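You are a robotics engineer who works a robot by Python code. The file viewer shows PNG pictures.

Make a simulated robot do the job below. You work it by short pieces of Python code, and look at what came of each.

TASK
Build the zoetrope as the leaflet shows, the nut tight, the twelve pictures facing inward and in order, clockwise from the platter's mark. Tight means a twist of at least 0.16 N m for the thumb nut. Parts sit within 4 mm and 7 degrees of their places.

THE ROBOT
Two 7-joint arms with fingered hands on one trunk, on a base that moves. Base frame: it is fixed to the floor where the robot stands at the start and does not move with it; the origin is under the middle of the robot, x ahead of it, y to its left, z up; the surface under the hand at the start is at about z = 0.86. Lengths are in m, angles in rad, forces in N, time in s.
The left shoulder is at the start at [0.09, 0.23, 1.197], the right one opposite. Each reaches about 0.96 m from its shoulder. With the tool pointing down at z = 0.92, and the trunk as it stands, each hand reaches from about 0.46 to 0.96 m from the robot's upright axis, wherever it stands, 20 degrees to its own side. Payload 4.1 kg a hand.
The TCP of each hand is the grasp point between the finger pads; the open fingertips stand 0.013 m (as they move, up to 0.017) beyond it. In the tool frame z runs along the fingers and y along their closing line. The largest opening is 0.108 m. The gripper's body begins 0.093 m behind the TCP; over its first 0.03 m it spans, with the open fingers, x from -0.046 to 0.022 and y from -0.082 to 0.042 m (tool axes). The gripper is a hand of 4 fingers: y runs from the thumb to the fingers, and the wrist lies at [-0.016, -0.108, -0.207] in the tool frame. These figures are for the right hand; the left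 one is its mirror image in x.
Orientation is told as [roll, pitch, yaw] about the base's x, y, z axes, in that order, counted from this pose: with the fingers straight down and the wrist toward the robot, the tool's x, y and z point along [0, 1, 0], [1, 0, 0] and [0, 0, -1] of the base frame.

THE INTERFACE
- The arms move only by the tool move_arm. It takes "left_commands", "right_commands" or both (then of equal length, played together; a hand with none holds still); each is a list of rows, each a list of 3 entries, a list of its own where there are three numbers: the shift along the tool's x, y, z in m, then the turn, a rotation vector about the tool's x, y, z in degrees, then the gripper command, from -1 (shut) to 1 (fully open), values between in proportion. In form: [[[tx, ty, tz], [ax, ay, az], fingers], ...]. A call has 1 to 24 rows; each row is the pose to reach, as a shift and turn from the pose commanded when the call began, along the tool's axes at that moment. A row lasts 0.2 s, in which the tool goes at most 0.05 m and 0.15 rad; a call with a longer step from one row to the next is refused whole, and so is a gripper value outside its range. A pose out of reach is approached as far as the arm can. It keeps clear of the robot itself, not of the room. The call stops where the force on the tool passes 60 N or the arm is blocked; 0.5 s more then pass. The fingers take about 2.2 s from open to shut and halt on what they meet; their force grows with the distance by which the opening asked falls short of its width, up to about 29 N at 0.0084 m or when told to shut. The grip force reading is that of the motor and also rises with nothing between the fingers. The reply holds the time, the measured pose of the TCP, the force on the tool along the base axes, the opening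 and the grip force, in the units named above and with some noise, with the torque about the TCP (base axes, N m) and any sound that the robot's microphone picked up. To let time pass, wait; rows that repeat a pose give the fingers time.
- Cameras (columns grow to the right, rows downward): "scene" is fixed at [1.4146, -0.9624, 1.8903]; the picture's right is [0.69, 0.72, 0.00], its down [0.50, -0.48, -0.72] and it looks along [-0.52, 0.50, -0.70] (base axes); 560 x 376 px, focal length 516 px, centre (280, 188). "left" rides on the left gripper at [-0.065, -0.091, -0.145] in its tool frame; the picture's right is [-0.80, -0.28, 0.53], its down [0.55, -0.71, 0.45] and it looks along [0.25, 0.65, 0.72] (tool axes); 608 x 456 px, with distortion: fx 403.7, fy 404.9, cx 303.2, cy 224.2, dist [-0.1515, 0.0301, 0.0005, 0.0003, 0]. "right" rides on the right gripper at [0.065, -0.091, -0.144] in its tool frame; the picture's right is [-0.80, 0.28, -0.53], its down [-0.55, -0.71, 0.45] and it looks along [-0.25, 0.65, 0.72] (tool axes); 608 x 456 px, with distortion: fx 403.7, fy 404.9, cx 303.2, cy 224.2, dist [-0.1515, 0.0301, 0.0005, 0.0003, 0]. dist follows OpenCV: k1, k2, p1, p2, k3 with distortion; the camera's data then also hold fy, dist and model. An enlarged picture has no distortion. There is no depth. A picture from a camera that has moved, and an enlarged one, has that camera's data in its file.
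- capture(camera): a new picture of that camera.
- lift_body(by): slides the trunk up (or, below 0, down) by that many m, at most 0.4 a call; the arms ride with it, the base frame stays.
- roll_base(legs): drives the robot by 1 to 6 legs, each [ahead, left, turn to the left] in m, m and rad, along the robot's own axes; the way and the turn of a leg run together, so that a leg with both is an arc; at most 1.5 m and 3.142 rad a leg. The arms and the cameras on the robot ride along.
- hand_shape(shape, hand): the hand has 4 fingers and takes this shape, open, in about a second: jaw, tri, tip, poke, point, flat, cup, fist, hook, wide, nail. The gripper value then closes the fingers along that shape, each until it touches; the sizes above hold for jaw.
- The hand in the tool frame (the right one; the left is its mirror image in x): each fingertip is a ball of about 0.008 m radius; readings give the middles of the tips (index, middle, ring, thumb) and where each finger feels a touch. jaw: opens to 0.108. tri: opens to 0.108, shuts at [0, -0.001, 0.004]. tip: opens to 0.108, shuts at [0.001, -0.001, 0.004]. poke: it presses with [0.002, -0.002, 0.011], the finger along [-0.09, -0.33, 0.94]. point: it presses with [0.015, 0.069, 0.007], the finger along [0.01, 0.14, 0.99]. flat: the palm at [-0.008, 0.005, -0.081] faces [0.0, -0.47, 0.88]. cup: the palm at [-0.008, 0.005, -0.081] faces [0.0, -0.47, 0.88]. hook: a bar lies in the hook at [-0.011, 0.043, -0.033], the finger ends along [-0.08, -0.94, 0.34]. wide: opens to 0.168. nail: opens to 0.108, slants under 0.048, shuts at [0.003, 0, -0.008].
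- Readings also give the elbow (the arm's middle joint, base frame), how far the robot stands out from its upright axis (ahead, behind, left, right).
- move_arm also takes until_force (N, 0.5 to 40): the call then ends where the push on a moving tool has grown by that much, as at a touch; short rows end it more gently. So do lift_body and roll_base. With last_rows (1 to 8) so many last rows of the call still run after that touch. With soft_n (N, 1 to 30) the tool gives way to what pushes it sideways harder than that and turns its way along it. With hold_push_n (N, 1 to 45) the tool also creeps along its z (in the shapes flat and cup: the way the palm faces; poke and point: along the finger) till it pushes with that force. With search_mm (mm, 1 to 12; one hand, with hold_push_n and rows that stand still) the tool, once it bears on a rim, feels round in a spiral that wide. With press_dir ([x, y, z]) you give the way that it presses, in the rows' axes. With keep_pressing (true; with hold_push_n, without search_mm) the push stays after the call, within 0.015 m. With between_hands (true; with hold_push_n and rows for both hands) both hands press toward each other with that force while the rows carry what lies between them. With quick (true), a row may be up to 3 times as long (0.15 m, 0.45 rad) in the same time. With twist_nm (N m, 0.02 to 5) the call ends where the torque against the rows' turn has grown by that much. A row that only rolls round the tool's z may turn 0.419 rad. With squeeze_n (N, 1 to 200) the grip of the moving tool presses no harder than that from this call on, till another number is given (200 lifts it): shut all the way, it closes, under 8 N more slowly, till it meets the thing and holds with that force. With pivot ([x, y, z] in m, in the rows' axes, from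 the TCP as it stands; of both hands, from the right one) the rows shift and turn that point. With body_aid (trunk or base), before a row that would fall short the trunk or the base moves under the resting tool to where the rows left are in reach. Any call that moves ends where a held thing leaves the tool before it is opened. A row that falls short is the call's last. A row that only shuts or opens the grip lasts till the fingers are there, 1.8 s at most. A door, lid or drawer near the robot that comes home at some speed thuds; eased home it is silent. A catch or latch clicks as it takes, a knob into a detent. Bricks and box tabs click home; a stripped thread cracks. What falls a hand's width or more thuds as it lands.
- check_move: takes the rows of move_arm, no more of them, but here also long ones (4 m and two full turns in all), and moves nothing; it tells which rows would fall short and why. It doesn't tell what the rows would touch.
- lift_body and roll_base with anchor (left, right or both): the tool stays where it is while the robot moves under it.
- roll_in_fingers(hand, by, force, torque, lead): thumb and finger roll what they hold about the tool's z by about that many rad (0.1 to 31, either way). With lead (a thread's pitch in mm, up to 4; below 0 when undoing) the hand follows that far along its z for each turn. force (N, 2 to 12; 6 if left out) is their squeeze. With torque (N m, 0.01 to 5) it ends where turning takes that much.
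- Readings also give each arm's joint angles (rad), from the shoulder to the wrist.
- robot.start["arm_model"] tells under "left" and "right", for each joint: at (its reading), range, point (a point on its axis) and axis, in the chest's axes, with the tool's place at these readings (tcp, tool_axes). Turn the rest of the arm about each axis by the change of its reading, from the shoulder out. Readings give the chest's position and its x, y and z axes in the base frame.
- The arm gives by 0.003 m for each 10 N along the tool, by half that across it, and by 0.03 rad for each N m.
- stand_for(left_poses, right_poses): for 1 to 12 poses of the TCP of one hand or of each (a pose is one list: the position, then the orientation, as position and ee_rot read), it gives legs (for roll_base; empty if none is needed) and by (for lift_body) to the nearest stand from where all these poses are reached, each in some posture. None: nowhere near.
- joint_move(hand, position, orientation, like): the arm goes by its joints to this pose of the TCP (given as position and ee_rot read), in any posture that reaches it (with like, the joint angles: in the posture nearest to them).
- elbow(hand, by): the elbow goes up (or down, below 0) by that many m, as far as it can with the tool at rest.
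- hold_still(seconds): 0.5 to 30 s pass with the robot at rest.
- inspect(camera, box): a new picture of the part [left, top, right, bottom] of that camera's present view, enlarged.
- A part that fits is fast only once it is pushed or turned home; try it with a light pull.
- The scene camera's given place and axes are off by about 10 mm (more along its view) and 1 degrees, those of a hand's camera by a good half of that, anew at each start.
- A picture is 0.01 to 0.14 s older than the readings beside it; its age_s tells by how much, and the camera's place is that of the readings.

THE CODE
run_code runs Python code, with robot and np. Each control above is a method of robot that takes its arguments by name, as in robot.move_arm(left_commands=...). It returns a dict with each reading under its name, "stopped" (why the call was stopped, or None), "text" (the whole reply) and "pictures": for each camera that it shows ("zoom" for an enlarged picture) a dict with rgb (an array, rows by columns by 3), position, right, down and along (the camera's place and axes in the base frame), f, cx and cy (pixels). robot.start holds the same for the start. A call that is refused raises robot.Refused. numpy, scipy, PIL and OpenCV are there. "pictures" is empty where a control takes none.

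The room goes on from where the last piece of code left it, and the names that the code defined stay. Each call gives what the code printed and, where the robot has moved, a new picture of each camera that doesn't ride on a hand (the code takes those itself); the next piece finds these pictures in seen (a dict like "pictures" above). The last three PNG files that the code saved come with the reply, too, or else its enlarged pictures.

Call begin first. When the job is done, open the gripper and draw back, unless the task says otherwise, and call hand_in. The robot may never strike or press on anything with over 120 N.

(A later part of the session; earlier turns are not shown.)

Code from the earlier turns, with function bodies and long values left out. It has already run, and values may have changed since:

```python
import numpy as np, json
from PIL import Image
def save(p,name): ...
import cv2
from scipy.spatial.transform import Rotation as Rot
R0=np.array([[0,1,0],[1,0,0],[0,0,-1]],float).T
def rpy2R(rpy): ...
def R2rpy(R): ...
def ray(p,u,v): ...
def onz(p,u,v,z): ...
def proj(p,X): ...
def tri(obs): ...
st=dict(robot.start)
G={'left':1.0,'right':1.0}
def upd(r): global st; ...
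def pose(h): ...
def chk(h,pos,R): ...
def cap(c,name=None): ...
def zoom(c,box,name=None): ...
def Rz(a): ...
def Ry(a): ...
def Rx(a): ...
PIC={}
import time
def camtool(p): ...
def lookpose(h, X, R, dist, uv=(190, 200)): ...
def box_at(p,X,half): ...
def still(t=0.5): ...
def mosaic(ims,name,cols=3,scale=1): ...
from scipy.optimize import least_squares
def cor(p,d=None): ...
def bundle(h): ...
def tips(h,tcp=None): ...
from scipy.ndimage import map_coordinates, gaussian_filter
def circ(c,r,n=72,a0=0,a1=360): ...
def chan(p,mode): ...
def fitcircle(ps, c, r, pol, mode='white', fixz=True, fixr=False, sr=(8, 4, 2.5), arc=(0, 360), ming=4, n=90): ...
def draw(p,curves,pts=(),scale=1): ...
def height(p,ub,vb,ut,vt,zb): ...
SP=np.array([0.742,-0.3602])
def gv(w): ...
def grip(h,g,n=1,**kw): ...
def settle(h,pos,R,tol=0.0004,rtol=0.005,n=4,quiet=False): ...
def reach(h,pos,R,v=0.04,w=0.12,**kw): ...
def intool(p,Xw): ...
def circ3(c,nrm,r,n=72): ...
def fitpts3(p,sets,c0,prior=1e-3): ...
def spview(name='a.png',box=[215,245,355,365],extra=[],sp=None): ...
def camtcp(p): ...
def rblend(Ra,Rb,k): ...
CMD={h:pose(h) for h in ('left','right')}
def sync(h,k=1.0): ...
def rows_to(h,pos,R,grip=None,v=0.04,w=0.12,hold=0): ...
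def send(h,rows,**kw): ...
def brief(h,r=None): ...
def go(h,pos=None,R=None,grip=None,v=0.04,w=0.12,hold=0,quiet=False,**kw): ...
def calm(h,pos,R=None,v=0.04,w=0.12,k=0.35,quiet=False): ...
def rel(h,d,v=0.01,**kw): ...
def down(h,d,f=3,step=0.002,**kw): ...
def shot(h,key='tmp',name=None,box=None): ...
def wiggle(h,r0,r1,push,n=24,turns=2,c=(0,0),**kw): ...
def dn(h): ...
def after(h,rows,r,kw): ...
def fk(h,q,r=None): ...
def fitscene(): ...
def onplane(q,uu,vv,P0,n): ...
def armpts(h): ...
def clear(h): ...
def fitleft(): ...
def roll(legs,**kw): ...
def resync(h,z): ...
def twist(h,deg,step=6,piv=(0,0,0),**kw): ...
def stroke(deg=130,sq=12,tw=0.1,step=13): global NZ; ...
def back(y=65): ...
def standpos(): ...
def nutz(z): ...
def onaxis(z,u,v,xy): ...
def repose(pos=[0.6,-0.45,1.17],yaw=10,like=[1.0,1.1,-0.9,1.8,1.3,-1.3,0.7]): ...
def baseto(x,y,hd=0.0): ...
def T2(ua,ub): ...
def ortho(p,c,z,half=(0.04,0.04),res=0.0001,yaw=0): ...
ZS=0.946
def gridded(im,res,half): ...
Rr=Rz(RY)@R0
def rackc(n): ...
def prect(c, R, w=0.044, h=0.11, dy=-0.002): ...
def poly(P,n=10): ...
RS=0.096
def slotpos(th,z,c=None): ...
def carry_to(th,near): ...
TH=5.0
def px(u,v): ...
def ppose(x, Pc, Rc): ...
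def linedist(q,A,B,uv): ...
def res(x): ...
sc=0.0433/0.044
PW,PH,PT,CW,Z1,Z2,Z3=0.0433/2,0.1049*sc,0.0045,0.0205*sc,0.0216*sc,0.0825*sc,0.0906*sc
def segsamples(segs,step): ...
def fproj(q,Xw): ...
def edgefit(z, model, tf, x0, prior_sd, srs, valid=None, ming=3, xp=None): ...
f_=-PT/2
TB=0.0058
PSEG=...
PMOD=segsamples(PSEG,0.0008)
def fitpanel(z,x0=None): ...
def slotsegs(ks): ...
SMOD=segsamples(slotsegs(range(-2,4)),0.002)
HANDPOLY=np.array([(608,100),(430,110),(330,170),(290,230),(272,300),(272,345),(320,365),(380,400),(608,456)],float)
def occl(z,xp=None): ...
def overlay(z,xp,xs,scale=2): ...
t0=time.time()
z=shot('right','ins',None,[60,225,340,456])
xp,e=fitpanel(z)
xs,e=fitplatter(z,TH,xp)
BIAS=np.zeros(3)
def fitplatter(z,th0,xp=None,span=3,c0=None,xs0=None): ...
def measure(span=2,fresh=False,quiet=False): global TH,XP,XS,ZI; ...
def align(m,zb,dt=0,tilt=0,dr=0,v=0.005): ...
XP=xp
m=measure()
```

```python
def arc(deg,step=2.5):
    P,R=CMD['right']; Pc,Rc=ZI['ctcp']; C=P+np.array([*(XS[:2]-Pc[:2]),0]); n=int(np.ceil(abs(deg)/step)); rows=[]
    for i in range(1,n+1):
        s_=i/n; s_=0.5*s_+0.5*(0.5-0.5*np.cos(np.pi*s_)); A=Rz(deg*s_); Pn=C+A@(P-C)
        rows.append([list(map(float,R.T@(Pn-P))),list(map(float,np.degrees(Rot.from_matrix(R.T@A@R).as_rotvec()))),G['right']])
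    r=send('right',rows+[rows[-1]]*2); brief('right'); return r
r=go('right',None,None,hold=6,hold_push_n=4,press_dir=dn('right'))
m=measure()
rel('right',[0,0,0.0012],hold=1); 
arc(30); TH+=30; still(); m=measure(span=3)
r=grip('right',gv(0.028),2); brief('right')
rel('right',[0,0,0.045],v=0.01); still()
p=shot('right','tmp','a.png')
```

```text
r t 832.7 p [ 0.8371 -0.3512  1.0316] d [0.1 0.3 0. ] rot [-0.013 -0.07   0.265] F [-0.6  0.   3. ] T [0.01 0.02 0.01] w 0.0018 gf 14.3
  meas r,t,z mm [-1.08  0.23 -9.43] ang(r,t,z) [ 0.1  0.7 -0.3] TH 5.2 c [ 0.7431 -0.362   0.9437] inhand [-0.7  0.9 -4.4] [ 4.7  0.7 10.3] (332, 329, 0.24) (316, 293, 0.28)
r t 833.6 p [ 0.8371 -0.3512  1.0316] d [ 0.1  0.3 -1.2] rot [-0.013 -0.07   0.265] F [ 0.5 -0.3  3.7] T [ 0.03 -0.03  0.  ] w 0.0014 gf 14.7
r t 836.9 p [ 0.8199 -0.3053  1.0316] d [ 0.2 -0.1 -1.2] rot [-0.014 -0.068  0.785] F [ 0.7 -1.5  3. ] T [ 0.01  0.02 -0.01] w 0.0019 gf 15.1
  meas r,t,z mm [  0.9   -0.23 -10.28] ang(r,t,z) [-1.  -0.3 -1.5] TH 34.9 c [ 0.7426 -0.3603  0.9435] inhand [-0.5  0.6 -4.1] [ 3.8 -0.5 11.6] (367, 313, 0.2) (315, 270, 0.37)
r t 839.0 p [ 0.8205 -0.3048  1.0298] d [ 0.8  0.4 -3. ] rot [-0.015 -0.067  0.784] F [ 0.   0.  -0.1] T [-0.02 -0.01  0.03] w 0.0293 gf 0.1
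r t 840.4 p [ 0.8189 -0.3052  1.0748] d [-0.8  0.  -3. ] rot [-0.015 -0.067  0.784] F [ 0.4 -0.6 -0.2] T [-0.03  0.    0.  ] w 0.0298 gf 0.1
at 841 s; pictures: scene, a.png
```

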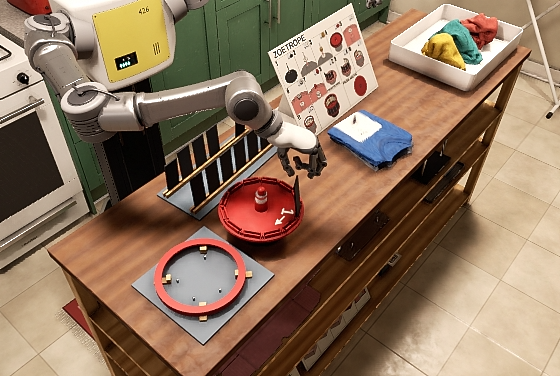

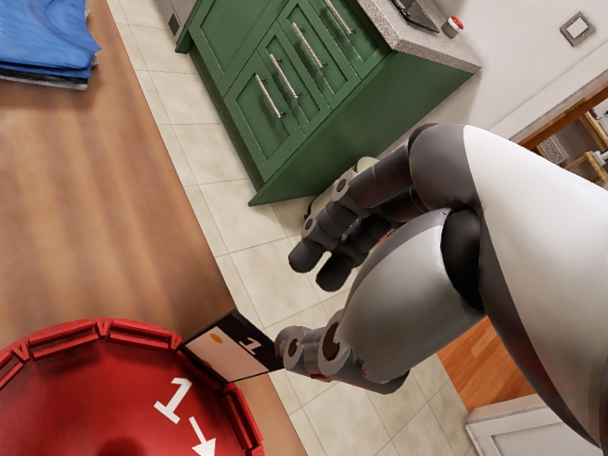

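```python
NEAR={12,1,10,6,3,8}
def setmodel(n):
    global SMOD
    segs=[]
    for k in range(-2,4):
        filled=((n-1-k)%12)+1<n
        s_=slotsegs([k])
        if filled or k==0: s_=[s for s in s_ if np.dot((np.array(s[0])+s[1])/2,Rz(30*k)[:,0])<RS]
        segs+=s_
    SMOD=segsamples(segs,0.0015)
def pick(n):
    near=n in NEAR; c=rackc(n)
    P=CMD['right'][0]
    if P[2]<1.095: go('right',[P[0],P[1],1.10],None,quiet=True)
    if near:
        go('right',[0.62,c[1]*0.5-0.18,1.10],Rr,quiet=True); baseto(-0.07,-0.30)
    r=go('right',[c[0]+0.0,c[1],1.09],Rr,hold=1,quiet=True); assert not r['stopped'] and 'short' not in r['text']; still(); sync('right',0.6)
    r=calm('right',[c[0],c[1],1.005],Rr,v=0.02,k=0.4,quiet=True); assert not r['stopped'] and 'short' not in r['text']
    z=shot('right','pk',None,[170,220,410,420]); Pc,Rc=z['ctcp']
    x0=np.array([*(Rc.T@(c-Pc)),0,0,0]); tf=lambda x:ppose(x,Pc,Rc)
    mod=segsamples([s for i,s in enumerate(PSEG) if i not in(1,2)],0.001)
    x,e=edgefit(z,mod,tf,x0,np.array([0.003,0.003,0.0005,0.05,0.05,0.05]),(14,10,6,3,2),occl(z))
    cc,R=ppose(x,Pc,Rc); d=cc-c; print('  rack fit d mm',(d*1000).round(1),np.degrees(x[3:]).round(1),e,st['right_joint angles'])
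    im=overlay(z,x,None,1)
    if not(np.linalg.norm(d[:2])<0.005 and e[1]>0.6*e[0]): Image.fromarray(im).save('a.png'); raise Exception('rack fit doubtful')
    t=cc-Pc; P=CMD['right'][0]
    r=go('right',[P[0]+t[0],P[1]+t[1],0.990],None,v=0.01,quiet=True)
    r=go('right',[P[0]+t[0],P[1]+t[1],0.967],None,v=0.004,until_force=4,quiet=True); assert not r['stopped']
    r=send('right',[[[0,0,0],[0,0,0],-1]]*3,squeeze_n=15); print('  touch',r.get('right_touch'),r['right_gripper_force']); assert r['right_gripper_force']>10
    r=rel('right',[0,0,0.03],v=0.005,until_force=6,quiet=True); assert not r['stopped']
    return im
def bring(n):
    global TH,XP
    setmodel(n); TH=TH0
    carry_to(TH,n in NEAR)
    m=measure(span=5,fresh=True); return m
def insert(n,turn=30,rel_open=0.028):
    global TH,TH0
    m=measure(quiet=True)
    align(m,0.012); m=measure(); align(m,0.004,dr=0.0004); m=measure()
    for att in range(5):
        for j in range(3):
            if abs(m[0][1])<0.0004 and abs(m[0][0])<0.0012 and abs(m[1]).max()<1.2: break
            align(m,0.003,dr=0.0004); m=measure()
        z0=CMD['right'][0][2]; h0=m[0][2]
        r=down('right',h0+0.016,2.2,0.001); depth=h0-(z0-CMD['right'][0][2]); print('  depth mm',round(depth*1000,1))
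        if depth<-0.008: break
        still(); m=measure()
        if m[0][2]<-0.0035: 
            r=go('right',None,None,hold=10,hold_push_n=4,press_dir=dn('right')); depth=h0-(z0-CMD['right'][0][2]); print('  depth mm',round(depth*1000,1))
            if depth<-0.008: break
        rel('right',[0,0,0.003-depth],v=0.003,hold=1,quiet=True); still(); m=measure()
    else: raise Exception('not in')
    r=go('right',None,None,hold=6,hold_push_n=3.5,press_dir=dn('right'))
    m=measure(); im=overlay(ZI,XP,XS,1)
    if not (m[0][2]<-0.008): Image.fromarray(im).save('a.png'); raise Exception('not deep')
    rel('right',[0,0,0.002],hold=1,quiet=True)
    if turn: arc(turn)
    TH0=TH+turn-30
    r=grip('right',gv(rel_open),2)
    rel('right',[0,0,0.045],v=0.01,quiet=True); still(); sync('right',0.5)
    return im
TH0=4.9
im0=pick(2); m=bring(2)
mosaic([im0,overlay(ZI,XP,XS,1)],'a.png',2)
```

```text
rack fit d mm [  2.2  -3.4 -16.3] [-3.1  0.2  4.5] (212, 204, 0.13) [1.403, 0.613, -1.299, 2.244, 0.855, -1.651, 1.684]
  touch [[0.0095, 0.0013, 0.0035], [-0.0108, 0.0008, 0.0045], None, [0.0014, -0.0045, 0.0025]] 15.4
r t 862.6 p [ 0.8386 -0.3501  1.0782] d [1.  1.9 3.2] rot [ 0.004 -0.002  0.085] F [-0.1  0.6  0.5] T [-0.03  0.03 -0.04] w 0.0007 gf 15.1
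[1.513, 0.546, -1.171, 1.251, 1.04, -1.285, 0.969]
  meas r,t,z mm [-2.36  8.89 37.07] ang(r,t,z) [ 0.2  2.9 -6.2] TH 4.8 c [ 0.7424 -0.3613  0.9436] inhand [ 4.6  1.6 -6.5] [3.1 0.  6.3] (372, 363, 0.25) (414, 356, 0.28)
at 863 s; pictures: scene, a.png
```

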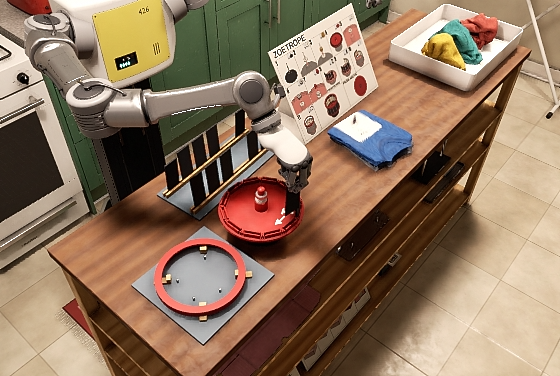

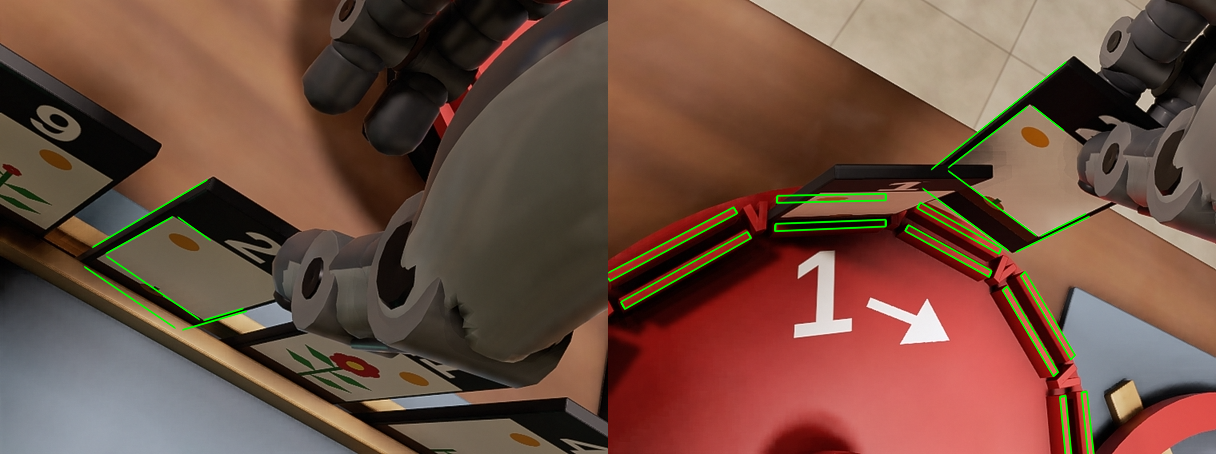

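```python
z=shot('right','tmp',None,[130,230,330,400]); Image.fromarray(draw(z,[poly(prect(slotpos(TH+30,1.036,XS[:2]),Rz(TH+30)@R0,0.0433,0.1032))],[],2)).save('a.png')
zoom('scene',[255,150,335,235],'b.png'); r=still(1); brief('right')
```

```text
r t 863.6 p [ 0.8387 -0.3501  1.0782] d [0.7 1.1 1.9] rot [ 0.004 -0.002  0.085] F [-1.1 -0.8 -0.4] T [0.01 0.01 0.02] w 0.0017 gf 14.7
at 864 s; pictures: scene, a.png, b.png
```

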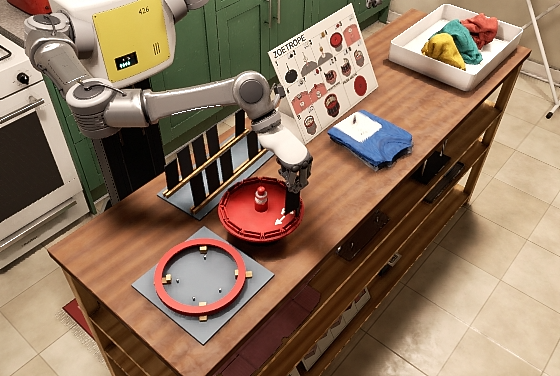

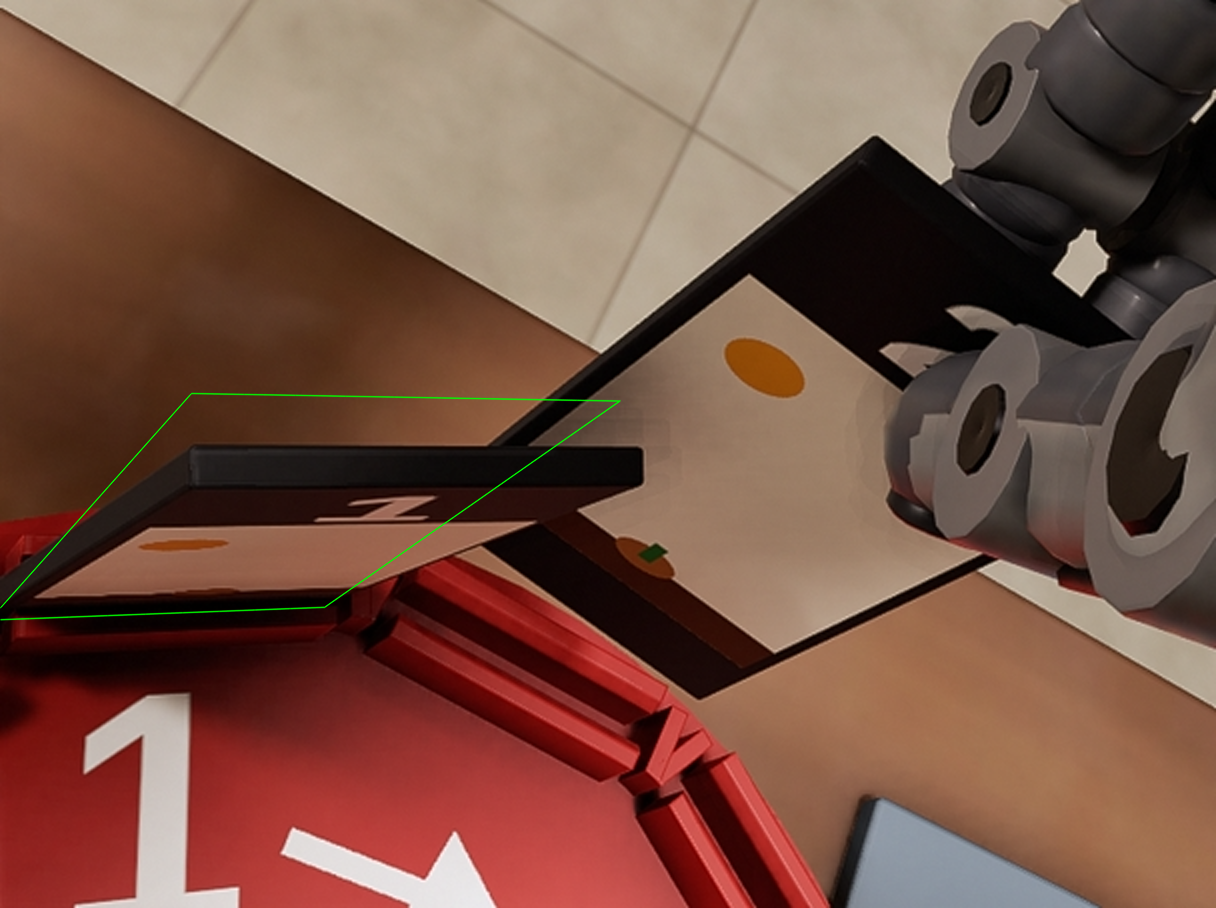

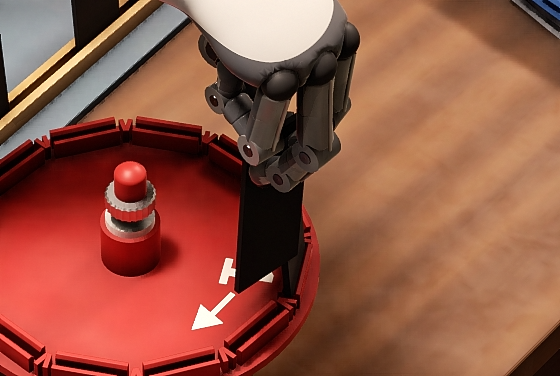

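```python
rel('right',Rz(TH)@[0.001,-0.011,0],v=0.003,hold=2); still()
m=measure()
z=shot('right','tmp',None,[100,230,330,400]); Image.fromarray(draw(z,[poly(prect(slotpos(TH+30,1.036,XS[:2]),Rz(TH+30)@R0,0.0433,0.1032))],[],2)).save('a.png')
```

```text
r t 865.3 p [ 0.8412 -0.3595  1.0758] d [ 1.3  2.6 -0.5] rot [ 0.004 -0.002  0.085] F [ 0.3 -0.5 -0.6] T [-0.01 -0.03 -0.01] w 0.0017 gf 15.4
  meas r,t,z mm [-2.72 -0.62 35.2 ] ang(r,t,z) [ 0.3  3.9 -7.3] TH 4.8 c [ 0.7417 -0.3614  0.9444] inhand [ 4.7  1.4 -7.6] [4.  0.2 7.2] (355, 344, 0.24) (396, 335, 0.26)
at 866 s; pictures: scene, a.png
```

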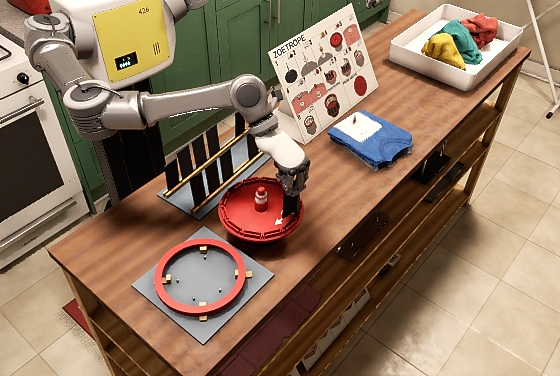

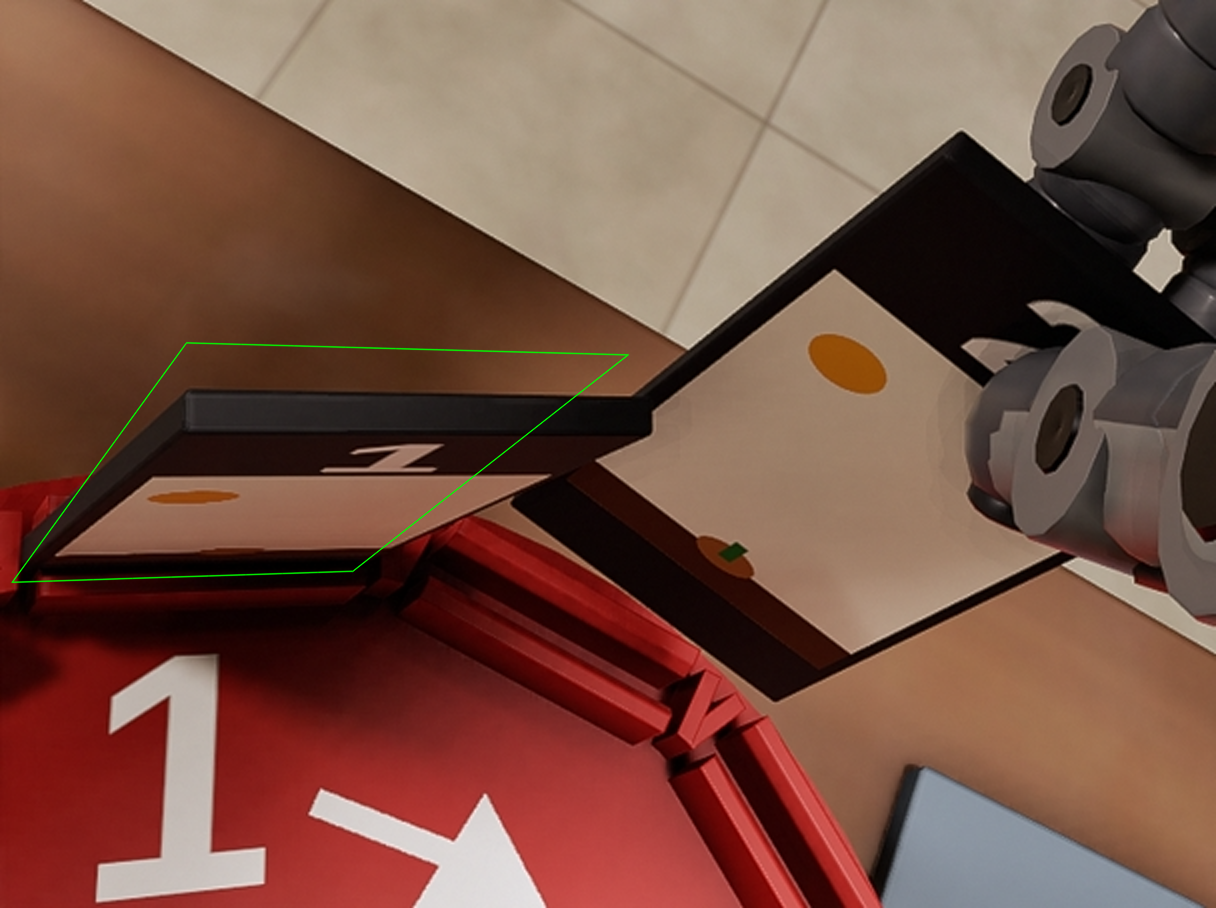

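```python
m=measure(quiet=True); align(m,0.030,dt=-0.001)
im=insert(2)
lk2=[]
for i,(R,d,uv) in enumerate([(Rz(40)@Ry(30)@R0,0.26,(200,230)),(Rz(40)@Ry(-5)@R0,0.27,(180,230))]):
    Xc=slotpos(TH0+45,1.01); P=lookpose('right',Xc,R,d,uv); P[2]=max(P[2],1.075); print(P)
    calm('right',P,R,k=0.5,quiet=True); p=shot('right'); lk2.append(shot('right',f'u{i}',None,box_at(cor(p),Xc,150)))
ims=[draw(z_,[poly(prect(slotpos(TH0+30*k,1.036),Rz(TH0+30*k)@R0,0.0433,0.1032)) for k in (1,2)],[],1.5) for z_ in lk2]
mosaic(ims,'a.png',2); Image.fromarray(im).save('b.png')
```

```text
meas r,t,z mm [-1.92  2.36 12.94] ang(r,t,z) [1.1 0.5 0.1] TH 4.9 c [ 0.7414 -0.3625  0.9424] inhand [ 4.8  0.8 -8.5] [4.3 1.6 7. ] (311, 287, 0.04) (359, 330, 0.3)
  meas r,t,z mm [-1.17 -0.45  1.03] ang(r,t,z) [-0.6  1.4  2.5] TH 4.7 c [ 0.7417 -0.3617  0.9434] inhand [ 5.   2.4 -6. ] [6.  0.6 4.7] (321, 295, 0.24) (328, 313, 0.25)
  meas r,t,z mm [-0.78  1.12  3.4 ] ang(r,t,z) [0.1 0.5 0.2] TH 4.8 c [ 0.7427 -0.3608  0.9437] inhand [ 5.4  1.7 -7.8] [6.1 1.  4.2] (286, 259, 0.23) (353, 339, 0.26)
  meas r,t,z mm [ 1.3  -0.89  3.78] ang(r,t,z) [-0.3 -0.1 -0.7] TH 4.8 c [ 0.7429 -0.3613  0.9439] inhand [ 5.1  2.1 -7.1] [6.3 0.6 5.2] (305, 291, 0.26) (354, 335, 0.27)
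  meas r,t,z mm [-0.04 -0.15  3.09] ang(r,t,z) [-0.4 -0.2 -0.3] TH 4.7 c [ 0.742  -0.3624  0.9444] inhand [ 5.1  2.2 -7. ] [6.3 0.4 5.2] (301, 288, 0.26) (349, 338, 0.28)
  >> stopped in row 9 (right hand): the force on the tool changed by as much as was asked; the commanded pose now lies on the row's line, as far along as the tool got
r t 880.4 p [ 0.8368 -0.3597  1.0386] d [0.2 1.5 0. ] rot [-0.021 -0.112  0.17 ] F [0.1 0.5 0.7] T [-0.06  0.    0.01] w 0.0002 gf 15.3
  depth mm -3.3
  meas r,t,z mm [ 0.43 -2.07 -1.87] ang(r,t,z) [-1.9  0.3  1. ] TH 3.3 c [ 0.7407 -0.3612  0.9431] inhand [ 5.4  2.4 -6.6] [ 6.9 -1.   5.2] (316, 295, 0.23) (315, 289, 0.3)
  meas r,t,z mm [ 0.68 -0.02  2.66] ang(r,t,z) [-0.2 -0.1  0.2] TH 3.7 c [ 0.742  -0.3613  0.9446] inhand [ 4.8  2.1 -7. ] [6.4 0.7 5.7] (301, 288, 0.25) (345, 328, 0.25)
  >> stopped in row 18 (right hand): the force on the tool changed by as much as was asked; the commanded pose now lies on the row's line, as far along as the tool got
r t 887.0 p [ 0.8375 -0.3596  1.029 ] d [0.9 1.6 0. ] rot [-0.019 -0.114  0.17 ] F [-1.1 -0.4  0.3] T [-0.04 -0.01  0.  ] w 0.0004 gf 14.9
  depth mm -13.2
r t 888.9 p [ 0.8375 -0.3595  1.0286] d [0.9 1.7 0. ] rot [-0.019 -0.114  0.17 ] F [0.1 0.3 2.4] T [0.04 0.02 0.  ] w 0.0008 gf 14.9
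  meas r,t,z mm [ 0.51 -0.37 -9.13] ang(r,t,z) [-0.4 -0.3 -0.5] TH 3.8 c [ 0.7418 -0.3618  0.9426] inhand [ 5.1  1.4 -8.1] [6.2 0.3 6.3] (326, 295, 0.24) (309, 276, 0.34)
r t 893.1 p [ 0.8234 -0.3116  1.0308] d [0.4 1.8 0.2] rot [-0.015 -0.116  0.69 ] F [-0.1 -1.1 -0.1] T [-0.02  0.   -0.01] w 0.0002 gf 15.3
[ 0.8323 -0.3337  1.0989]
  >> right hand out of reach, approached as far as the arm can: row 5 (row 5: the arm is stretched; short by 0.006 m and 0.105 rad)
[ 0.8    -0.3737  1.09  ]
  >> stops so far: 1 | stopped in row 6 (right hand): the arm was blocked; the commanded pose is now the measured one
at 901 s; pictures: scene, a.png, b.png
```

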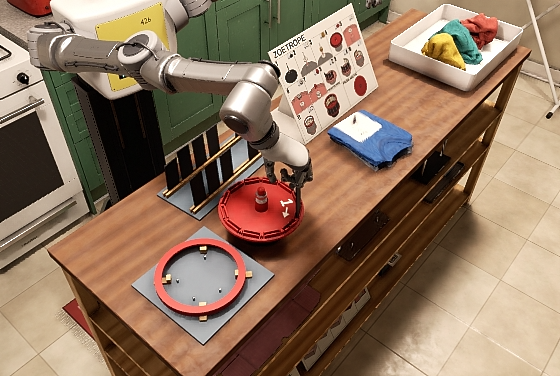

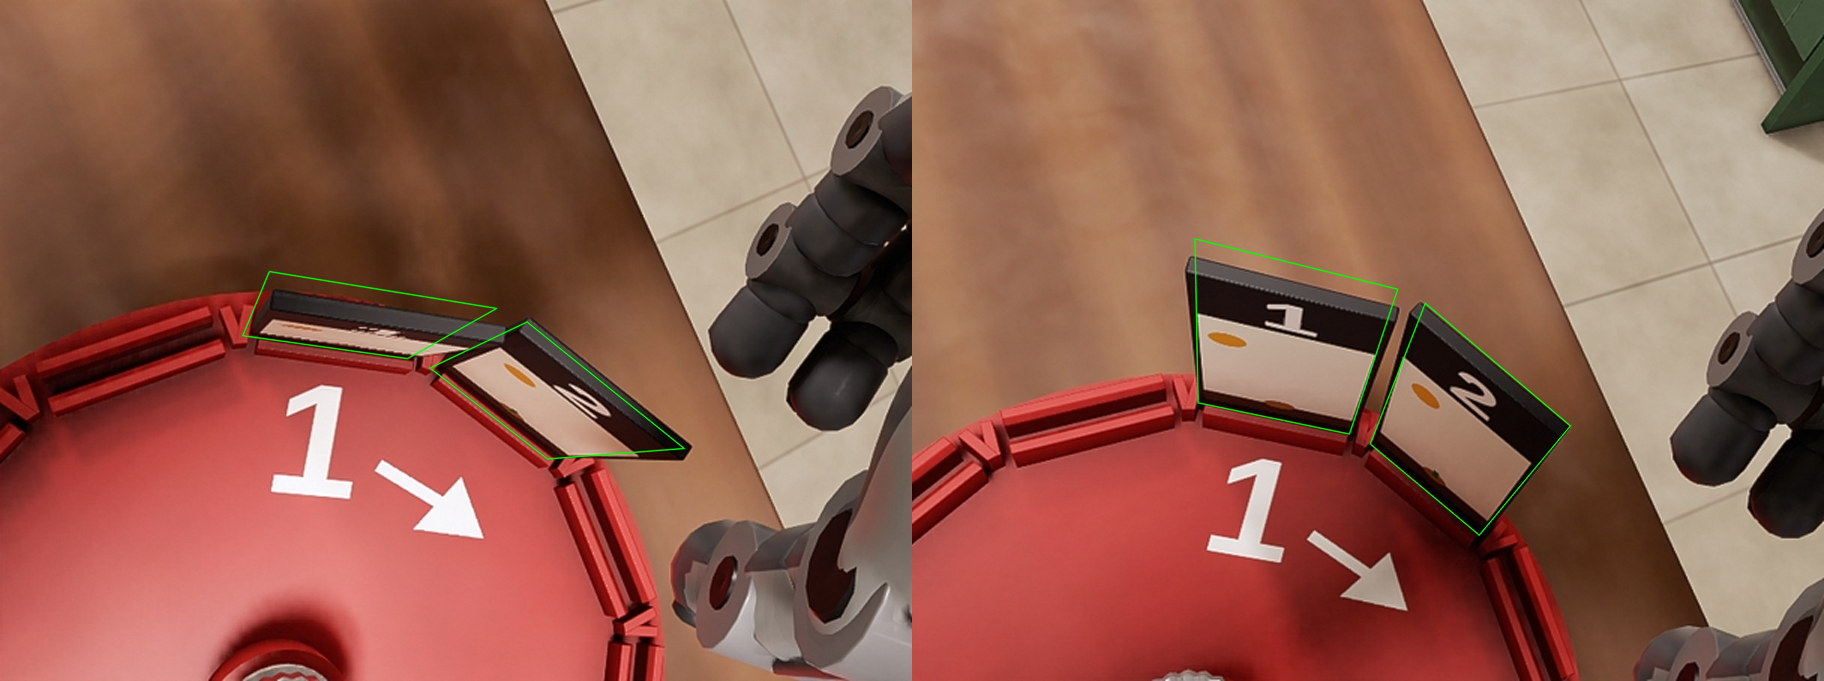

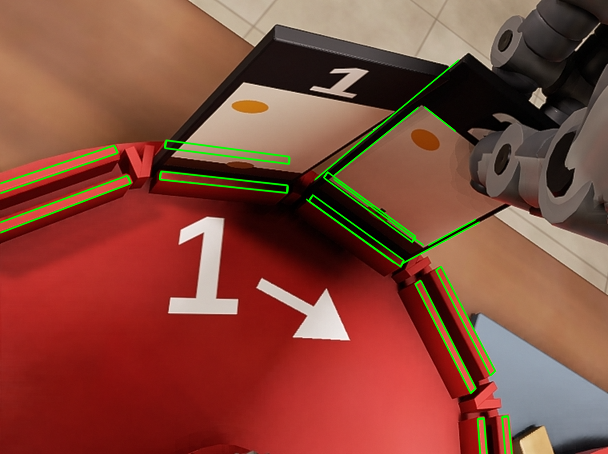

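```python
r=still(1); brief('right'); print(r['right_joint angles'],r['right_elbow'],r['left_elbow'],r['left_position'])
a,b=cor(PIC['u0']),cor(PIC['u1'])
for n,ua,ub,th in [('1L',(270,303),(1186,269),TH0+60),('1R',(503,340),(1396,320),TH0+60),('2L',(518,331),(1409,311),TH0+30),('2R',(684,459),(1563,434),TH0+30)]:
    X_,e=tri([(a,ua[0]/1.5,ua[1]/1.5),(b,(ub[0]-912)/1.5,ub[1]/1.5)]); print(n,X_,e[0],(Rz(th).T@(X_-slotpos(th,1.036))*1000).round(1))
sync('right'); rel('right',[-0.03,0,0.06],v=0.02); repose([0.66,-0.42,1.17],11,[1.3,0.9,-0.95,1.8,1.2,-1.35,0.9])
```

```text
r t 902.2 p [ 0.8296 -0.3717  1.0968] d [ 0.   0.3 -0.1] rot [0.135 0.161 0.805] F [-0.5  0.9  0.2] T [0. 0. 0.] w 0.0287 gf 0.1
[1.798, 0.222, -0.864, 0.119, 1.552, -1.45, -0.468] [0.4796, -0.4437, 1.2606] [0.2264, 0.2708, 1.3235] [0.6088, 0.1363, 1.2837]
1L [ 0.762  -0.272   1.0335] [-2.9  1. ] [-8.  20.9 -2.5]
1R [ 0.8019 -0.2921  1.0343] [-2.4  1. ] [ -8.5 -23.7  -1.7]
2L [ 0.8048 -0.2914  1.0365] [-2.5  1. ] [-5.5 22.2  0.5]
2R [ 0.83   -0.3279  1.0378] [-2.   0.8] [ -4.9 -22.1   1.8]
  >> right hand out of reach, approached as far as the arm can: row 1 (row 1: joint 4 at its end (1 is at the shoulder); short by 0.016 m and 0.0 rad) | stops so far: 1
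r t 902.7 p [ 0.8306 -0.3717  1.0993] d [0. 0. 0.] rot [0.136 0.161 0.806] F [ 0.3  0.8 -1.1] T [-0.01  0.02  0.02] w 0.0287 gf 0.1
r t 906.4 p [ 0.6604 -0.4213  1.17  ] d [ 0.4 -1.3  0. ] rot [ 0.002 -0.003  0.192] F [-0.4 -0.1  0.9] T [0.01 0.03 0.03] w 0.0287 gf 0.0
[1.503, 0.948, -0.904, 1.976, 1.255, -1.609, 1.11] [0.4342, -0.7314, 1.229] None
at 906 s; pictures: scene
```

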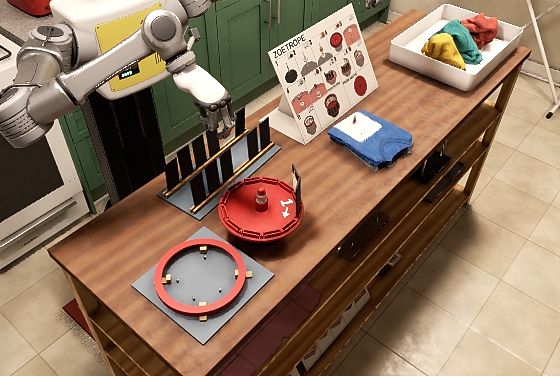

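```python
def edgefit(z,model,tf,x0,prior_sd,srs,valid=None,ming=3,xp=None):
    q=cor(z); gs=[chan(z,'R'),chan(z,'white')]; P,Tn,N,Ch=model; x=np.array(x0,float); xp=x.copy() if xp is None else np.array(xp,float)
    for s in srs:
        o,R=tf(x); Pw=o+P@R.T; uv=fproj(q,Pw); tg=fproj(q,Pw+1e-4*Tn@R.T)-uv; nn=fproj(q,Pw+1e-4*N@R.T)-uv
        nr=np.stack([tg[:,1],-tg[:,0]],1); nr/=np.linalg.norm(nr,axis=1)[:,None]; nr*=np.sign((nn*nr).sum(1))[:,None]
        t=np.arange(-s,s+.01,0.25); g=uv[:,None]+nr[:,None]*t[None,:,None]
        val=np.where((Ch==0)[:,None],*[map_coordinates(G_,[g[...,1],g[...,0]],order=1,cval=np.nan) for G_ in gs])
        gr=np.nan_to_num(-np.gradient(val,0.25,axis=1)); k=(gr*(1-0.3*(t/s)**2)).argmax(1); ok=(gr.max(1)>ming)&(k>0)&(k<len(t)-1)
        if valid is not None: ok&=valid(uv,Pw)
        i_=np.arange(len(P)); kk=np.clip(k,1,len(t)-2); den=gr[i_,kk-1]-2*gr[i_,kk]+gr[i_,kk+1]; sub=np.clip(0.5*(gr[i_,kk-1]-gr[i_,kk+1])/np.where(den<0,den,-1),-.5,.5)*0.25
        e=(g[i_,k]+nr*sub[:,None])[ok]; n_=nr[ok]; Pk=P[ok]; fs=max(0.7,s/4)
        raw=lambda y:((fproj(q,tf(y)[0]+Pk@tf(y)[1].T)-e)*n_).sum(1)
        w=np.ones(len(Pk))
        for it in range(4):
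            so=least_squares(lambda y:np.concatenate([raw(y)*w,(y-xp)/prior_sd]),x,x_scale=np.minimum(prior_sd,0.01),max_nfev=4); x=so.x
            w=1/np.sqrt(1+(raw(x)/fs)**2)
    r_=np.abs(raw(x)); return x,(int(ok.sum()),int((r_<1).sum()),round(float(np.median(r_)),2))
PNEAR=segsamples(PSEG[2:],0.0006)
def nbmask(z,ks):
    q=cor(z); m=np.ones(z['rgb'].shape[:2],np.uint8)
    for k in ks:
        th=TH+30*k; pts=np.array([slotpos(th,zz)+Rz(th)@[r_,t_,0] for zz,rs in((0.945,(-0.003,0.003)),(1.038,(-0.010,0.009))) for r_ in rs for t_ in(-0.023,0.023)])
        cv2.fillPoly(m,[cv2.convexHull(fproj(q,pts).astype(np.int32))],0)
    return lambda uv,Pw=None: map_coordinates(m,uv.T[::-1],order=0,cval=0)>0
def measure(span=2,fresh=False,quiet=False):
    global XP,XS,TH,ZI,XP0
    z=shot('right','ins',None,[60,225,340,456]); Pc,Rc=z['ctcp']; ZI=z
    if fresh:
        XP,e1=fitpanel(z,None); XP0=XP.copy()
    else:
        XP,e1=edgefit(z,PNEAR,lambda x:ppose(x,Pc,Rc),XP,np.array([0.0004,0.0002,0.00005,0.1,0.1,0.05]),(9,6,3,2),xp=np.r_[XP0[:3],XP[3:]])
    XS,e2=fitplatter(z,TH,XP,span); TH=float(np.degrees(XS[2]))
    c,R=ppose(XP,Pc,Rc); b=c+R@[0,0,PH]; S=Rz(TH)
    e=S.T@(b-slotpos(TH,XS[3],XS[:2]))-BIAS; ang=np.degrees(S.T@Rot.from_matrix(R@(S@R0).T).as_rotvec())
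    if not quiet: print('  rtz',(e*1000).round(1),'ang',ang.round(1),'TH',round(TH,1),'c',XS[[0,1,3]].round(4),'hand',(XP[:3]*1000).round(1),np.degrees(XP[3:]).round(1),e1,e2)
    if e1[1]<0.75*e1[0] or e1[0]<150 or e2[1]<0.6*e2[0] or e2[0]<150 or np.linalg.norm(XS[:2]-SP)>0.005:
        Image.fromarray(overlay(ZI,XP,XS)).save('a.png'); raise Exception('doubtful fit')
    return e,ang,b,R,z
def pick(n):
    near=n in NEAR; c=rackc(n)
    P=CMD['right'][0]
    if P[2]<1.095: go('right',[P[0],P[1],1.10],None,quiet=True)
    if near:
        go('right',[0.62,c[1]*0.5-0.18,1.10],Rr,quiet=True); baseto(-0.07,-0.30)
    r=go('right',[c[0]+0.0,c[1],1.09],Rr,hold=1,quiet=True); assert not r['stopped'] and 'short' not in r['text']; still(); sync('right',0.6)
    r=calm('right',[c[0],c[1],1.005],Rr,v=0.02,k=0.4,quiet=True); assert not r['stopped'] and 'short' not in r['text']
    z=shot('right','pk',None,[170,220,410,420]); Pc,Rc=z['ctcp']
    x0=np.array([*(Rc.T@(c-[0,0,0.002]-Pc)),0,0,0]); tf=lambda x:ppose(x,Pc,Rc)
    mod=segsamples([s for i,s in enumerate(PSEG) if i not in(1,2)],0.001)
    x,e=edgefit(z,mod,tf,x0,np.array([0.003,0.003,0.00005,0.05,0.003,0.02]),(14,10,6,3,2),occl(z))
    cc,R=ppose(x,Pc,Rc); d=cc-c; print('  rack fit d mm',(d*1000).round(1),np.degrees(x[3:]).round(1),e,st['right_joint angles'])
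    im=overlay(z,x,None,1)
    if not(np.linalg.norm(d[:2])<0.006 and e[1]>0.6*e[0]): Image.fromarray(im).save('a.png'); raise Exception('rack fit doubtful')
    t=cc-Pc; P=CMD['right'][0]
    r=go('right',[P[0]+t[0],P[1]+t[1],0.990],None,v=0.01,quiet=True)
    r=go('right',[P[0]+t[0],P[1]+t[1],0.967],None,v=0.004,until_force=4,quiet=True); assert not r['stopped']
    r=send('right',[[[0,0,0],[0,0,0],-1]]*3,squeeze_n=15); print('  touch',r.get('right_touch'),r['right_gripper_force']); assert r['right_gripper_force']>10
    r=rel('right',[0,0,0.03],v=0.005,until_force=6,quiet=True); assert not r['stopped']
    return im
def bring(n):
    global TH,XP
    setmodel(n); TH=TH0; near=n in NEAR; P=CMD['right'][0]
    r=go('right',[P[0]+(0.03 if near else 0),P[1],1.10],None,v=0.02,quiet=True); assert not r['stopped'] and 'short' not in r['text']
    r=go('right',[P[0]+(0.10 if near else 0.01),P[1],1.165],None,v=0.025,quiet=True); assert not r['stopped'] and 'short' not in r['text']
    if near: baseto(0.025,-0.30)
    r=go('right',slotpos(TH,1.165),Rz(TH)@R0,v=0.035,hold=1,quiet=True); assert not r['stopped'] and 'short' not in r['text']; still(); sync('right',0.6)
    calm('right',slotpos(TH,1.152),None,v=0.02,k=0.4,quiet=True)
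    return measure(span=5,fresh=True)
def insert(n,m,turn=30,rel_open=0.028):
    global TH,TH0,XP0
    dt=-0.002 if n<12 else 0
    align(m,0.102,dt=dt); m=measure(fresh=True)
    if n==12 and abs(m[0][1])>0.0008: align(m,0.100,dt=dt); m=measure()
    align(m,0.085,dt=dt); m=measure(quiet=True)
    align(m,0.012,dt=dt/2,v=0.01); m=measure(); align(m,0.004,dr=0.0004); m=measure()
    for att in range(5):
        for j in range(3):
            if abs(m[0][1])<0.0004 and abs(m[0][0])<0.0012 and abs(m[1]).max()<1.2: break
            align(m,0.003,dr=0.0004); m=measure()
        z0=CMD['right'][0][2]; h0=m[0][2]
        r=down('right',h0+0.016,2.0,0.001,quiet=True); depth=h0-(z0-CMD['right'][0][2]); print('  depth mm',round(depth*1000,1))
        if depth<-0.008: break
        still(); m=measure()
        if m[0][2]<-0.0045: 
            r=go('right',None,None,hold=10,hold_push_n=4,press_dir=dn('right')); depth=h0-(z0-CMD['right'][0][2]); print('  depth mm',round(depth*1000,1))
            if depth<-0.008: break
        rel('right',[0,0,0.003-depth],v=0.003,hold=1,quiet=True); still(); m=measure()
    else: raise Exception('not in')
    r=go('right',None,None,hold=6,hold_push_n=3.5,press_dir=dn('right'),quiet=True)
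    m=measure(); im=overlay(ZI,XP,XS,1)
    if not (m[0][2]<-0.008): Image.fromarray(im).save('a.png'); raise Exception('not deep')
    rel('right',[0,0,0.002],hold=1,quiet=True)
    if turn: arc(turn)
    TH0=TH+turn-30
    r=grip('right',gv(rel_open),2)
    rel('right',[0,0,0.045],v=0.01,quiet=True); still(); sync('right',0.5)
    z=shot('right','done',None,[40,240,330,456])
    return im,draw(z,[poly(prect(slotpos(TH0+30*k,1.036),Rz(TH0+30*k)@R0,0.0433,0.1032)) for k in (1,2)],[],1)
im0=pick(3); m=bring(3); im1=overlay(ZI,XP,XS,1)
mosaic([im0,im1],'a.png',2)
```

```text
>> stops so far: 1
None [-0.0671, -0.2981, 0.002]
  >> stops so far: 1
  >> stops so far: 1
  rack fit d mm [-2.3 -0.7 -2. ] [-2.4  0.3 -0.3] (220, 164, 0.59) [1.194, 0.949, -1.047, 2.381, 0.916, -1.59, 1.414]
  >> stops so far: 1
  >> stops so far: 1
  >> stops so far: 1
  touch [[0.0096, 0.0018, 0.0058], [-0.0098, 0.0017, 0.0035], None, [0.0014, -0.002, 0.0031]] 14.8
  >> stops so far: 1
  >> stops so far: 1
  >> stops so far: 1
None [0.0201, -0.3036, 0.001]
  >> stops so far: 1
  >> stops so far: 1
  rtz [ -3.4   2.8 111.6] ang [ 1.5  4.5 -0.6] TH 4.0 c [ 0.7409 -0.3631  0.9434] hand [-2.6  4.  -5.7] [4.4 1.6 0.7] (395, 328, 0.27) (387, 336, 0.33)
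at 930 s; pictures: scene, a.png
```

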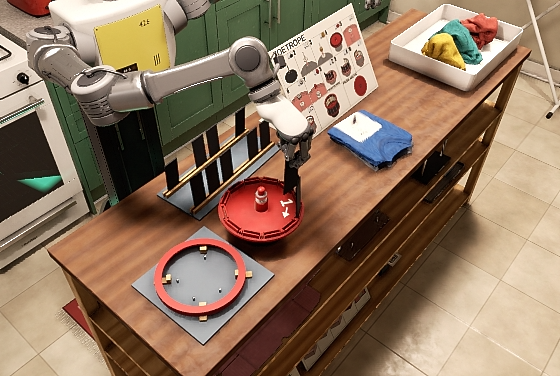

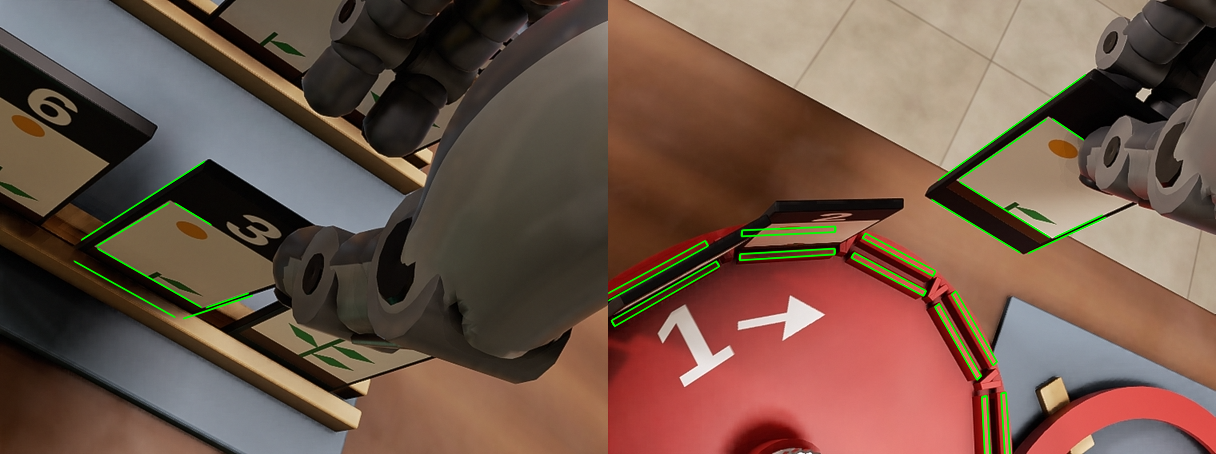

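```python
def send(h,rows,**kw):
    r=upd(robot.move_arm(**{h+'_commands':rows},**kw)); after(h,rows,r,kw)
    extra=[l for l in r['text'].split('\n') if not any(l.startswith(s) for s in ('time','left_','right_','trunk','robot x','stands','chest','left joints','right joints','stops so far')) and 'as much as was asked' not in l]
    if extra: print('  >>',' | '.join(extra))
    return r
Pc,Rc=ZI['ctcp']
x2,e=edgefit(ZI,PMOD,lambda x:ppose(x,Pc,Rc),np.r_[XP[0]+0.001,0.001,-0.008,XP[3]-0.02,XP[4]-0.02,XP[5]],np.array([0.005,0.003,0.005,0.2,0.2,0.3]),(6,4,2.5,2)); print(x2[:3]*1000,np.degrees(x2[3:]),e)
ims=[overlay(ZI,x_,None,3)[150:800,900:1700] for x_ in (XP,x2)]
mosaic(ims,'a.png',2)
```

```text
[-2.5527  4.0013 -5.7778] [4.4366 1.63   0.6855] (395, 327, 0.27)
at 930 s; pictures: a.png
```

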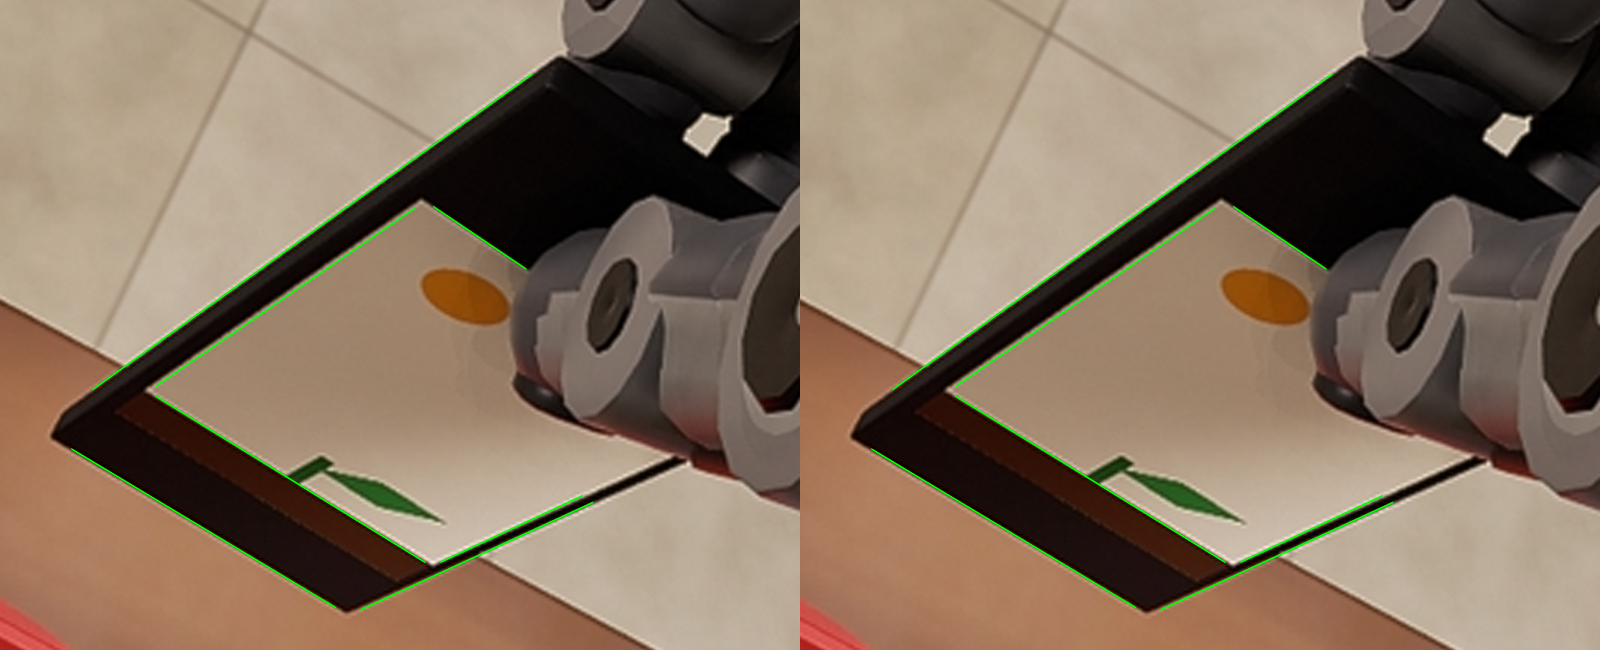

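```python
def mkseg(TB,CW,Z1,Z2,PH):
    return [((PW,f_+TB,0.004),(PW,f_+TB,PH-0.004),(-1,-0.5,0),0),((PW-0.002,f_,PH),(-PW+0.002,f_,PH),(0,0,-1),0),((-PW,f_,0.05),(-PW,f_,PH-0.003),(1,0,0),0),
((CW,f_,Z1+0.002),(CW,f_,Z2-0.002),(1,0,0),1),((-CW,f_,0.05),(-CW,f_,Z2-0.002),(-1,0,0),1),((CW-0.001,f_,Z1),(0.008,f_,Z1),(0,0,-1),1),((CW-0.001,f_,Z2),(-CW+0.001,f_,Z2),(0,0,1),1)]
for tb in (0.0058,0.005,0.0045,0.004,0.0035):
  for cw in (CW,CW+0.0002):
    x2,e=edgefit(ZI,segsamples(mkseg(tb,cw,Z1,Z2,PH),0.0008),lambda x:ppose(x,Pc,Rc),XP,np.array([0.005,0.003,0.005,0.2,0.2,0.3]),(4,2.5,2))
    c,R=ppose(x2,Pc,Rc); print(tb,round(cw,4),(x2[:3]*1000).round(1),np.degrees(x2[3:]).round(1),e,'bottom',(Rc.T@(c+R@[0,0,PH]-Pc)*1000).round(1))
```

```text
0.0058 0.0202 [-2.6  4.1 -5.7] [4.5 1.6 0.7] (395, 328, 0.27) bottom [ 0.4 -3.9 97.2]
0.0058 0.0204 [-2.7  4.3 -5.3] [4.5 1.7 0.7] (397, 396, 0.26) bottom [ 0.3 -3.8 97.5]
0.005 0.0202 [-1.6  2.9 -7.5] [4.2 1.5 0.6] (395, 395, 0.2) bottom [ 1.1 -4.6 95.4]
0.005 0.0204 [-1.7  3.  -7.6] [4.2 1.5 0.4] (397, 397, 0.08) bottom [ 1.1 -4.6 95.3]
0.0045 0.0202 [-1.   2.1 -9. ] [4.  1.4 0.4] (394, 394, 0.1) bottom [ 1.6 -5.1 93.9]
0.0045 0.0204 [-1.1  2.2 -9. ] [4.1 1.5 0.1] (397, 397, 0.17) bottom [ 1.6 -5.1 93.9]
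0.004 0.0202 [ -0.4   1.3 -10.4] [3.8 1.4 0.2] (394, 394, 0.23) bottom [ 2.1 -5.6 92.6]
0.004 0.0204 [ -0.5   1.5 -10.1] [3.9 1.4 0.1] (397, 369, 0.21) bottom [ 2.  -5.5 92.9]
0.0035 0.0202 [  0.2   0.6 -11.4] [3.7 1.3 0.2] (395, 348, 0.25) bottom [ 2.5 -6.  91.6]
0.0035 0.0204 [  0.    0.9 -10.9] [3.7 1.3 0.3] (397, 328, 0.17) bottom [ 2.4 -5.8 92. ]
at 930 s; pictures: none, as the robot has not moved
```

```python
PT=0.005; f_=-PT/2; CW=0.0204; PSEG=mkseg(0.005,CW,Z1,Z2,PH); PMOD=segsamples(PSEG,0.0008); PNEAR=segsamples(PSEG[2:],0.0006)
m=measure(fresh=True)
i1,i2=insert(3,m); mosaic([i1,i2],'a.png',2)
```

```text
rtz [ -3.8   3.5 113.3] ang [ 1.4  4.3 -0.3] TH 4.0 c [ 0.7408 -0.3631  0.9435] hand [-1.7  3.2 -7.6] [4.2 1.5 0.3] (397, 397, 0.08) (385, 339, 0.34)
  rtz [ -0.8  -2.2 103.2] ang [ 0.3  0.3 -0.4] TH 4.1 c [ 0.7419 -0.3606  0.9439] hand [-1.7  3.2 -7.6] [4.3 1.5 0.3] (397, 397, 0.09) (342, 280, 0.35)
  rtz [-0.2 -0.1 12.3] ang [ 0.9  0.  -1.4] TH 4.3 c [ 0.7421 -0.362   0.9441] hand [-2.3  3.1 -7.6] [4.4 2.5 1.6] (306, 305, 0.1) (353, 286, 0.44)
  rtz [0.1 0.7 3.5] ang [0.2 0.1 1.7] TH 4.4 c [ 0.7415 -0.3621  0.9435] hand [-1.9  3.  -7.6] [ 4.5  3.  -0.2] (306, 305, 0.11) (334, 261, 0.44)
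  rtz [ 1.4 -2.1  3.5] ang [-1.  -0.7 -0.2] TH 4.7 c [ 0.7407 -0.3633  0.9444] hand [-1.8  2.8 -7.6] [ 3.9  1.8 -0.2] (306, 305, 0.11) (334, 267, 0.53)
  rtz [0.1 0.3 2.9] ang [-0.2 -0.   0.1] TH 4.5 c [ 0.7412 -0.362   0.9444] hand [-1.7  2.8 -7.6] [ 3.9  1.8 -0.2] (306, 305, 0.12) (346, 265, 0.39)
  depth mm -11.7
  rtz [  0.7  -0.7 -11.6] ang [-0.1  0.4  0.2] TH 3.9 c [ 0.7408 -0.3614  0.9443] hand [-1.8  3.  -7.6] [4.3 1.9 0.2] (301, 294, 0.1) (294, 211, 0.56)
r t 950.7 p [ 0.8196 -0.308   1.0273] d [-0.7 -1.6 -2.3] rot [-0.037 -0.069  0.599] F [0.1 0.1 1.4] T [-0.02 -0.03 -0.01] w 0.0002 gf 15.1
at 954 s; pictures: scene, a.png
```

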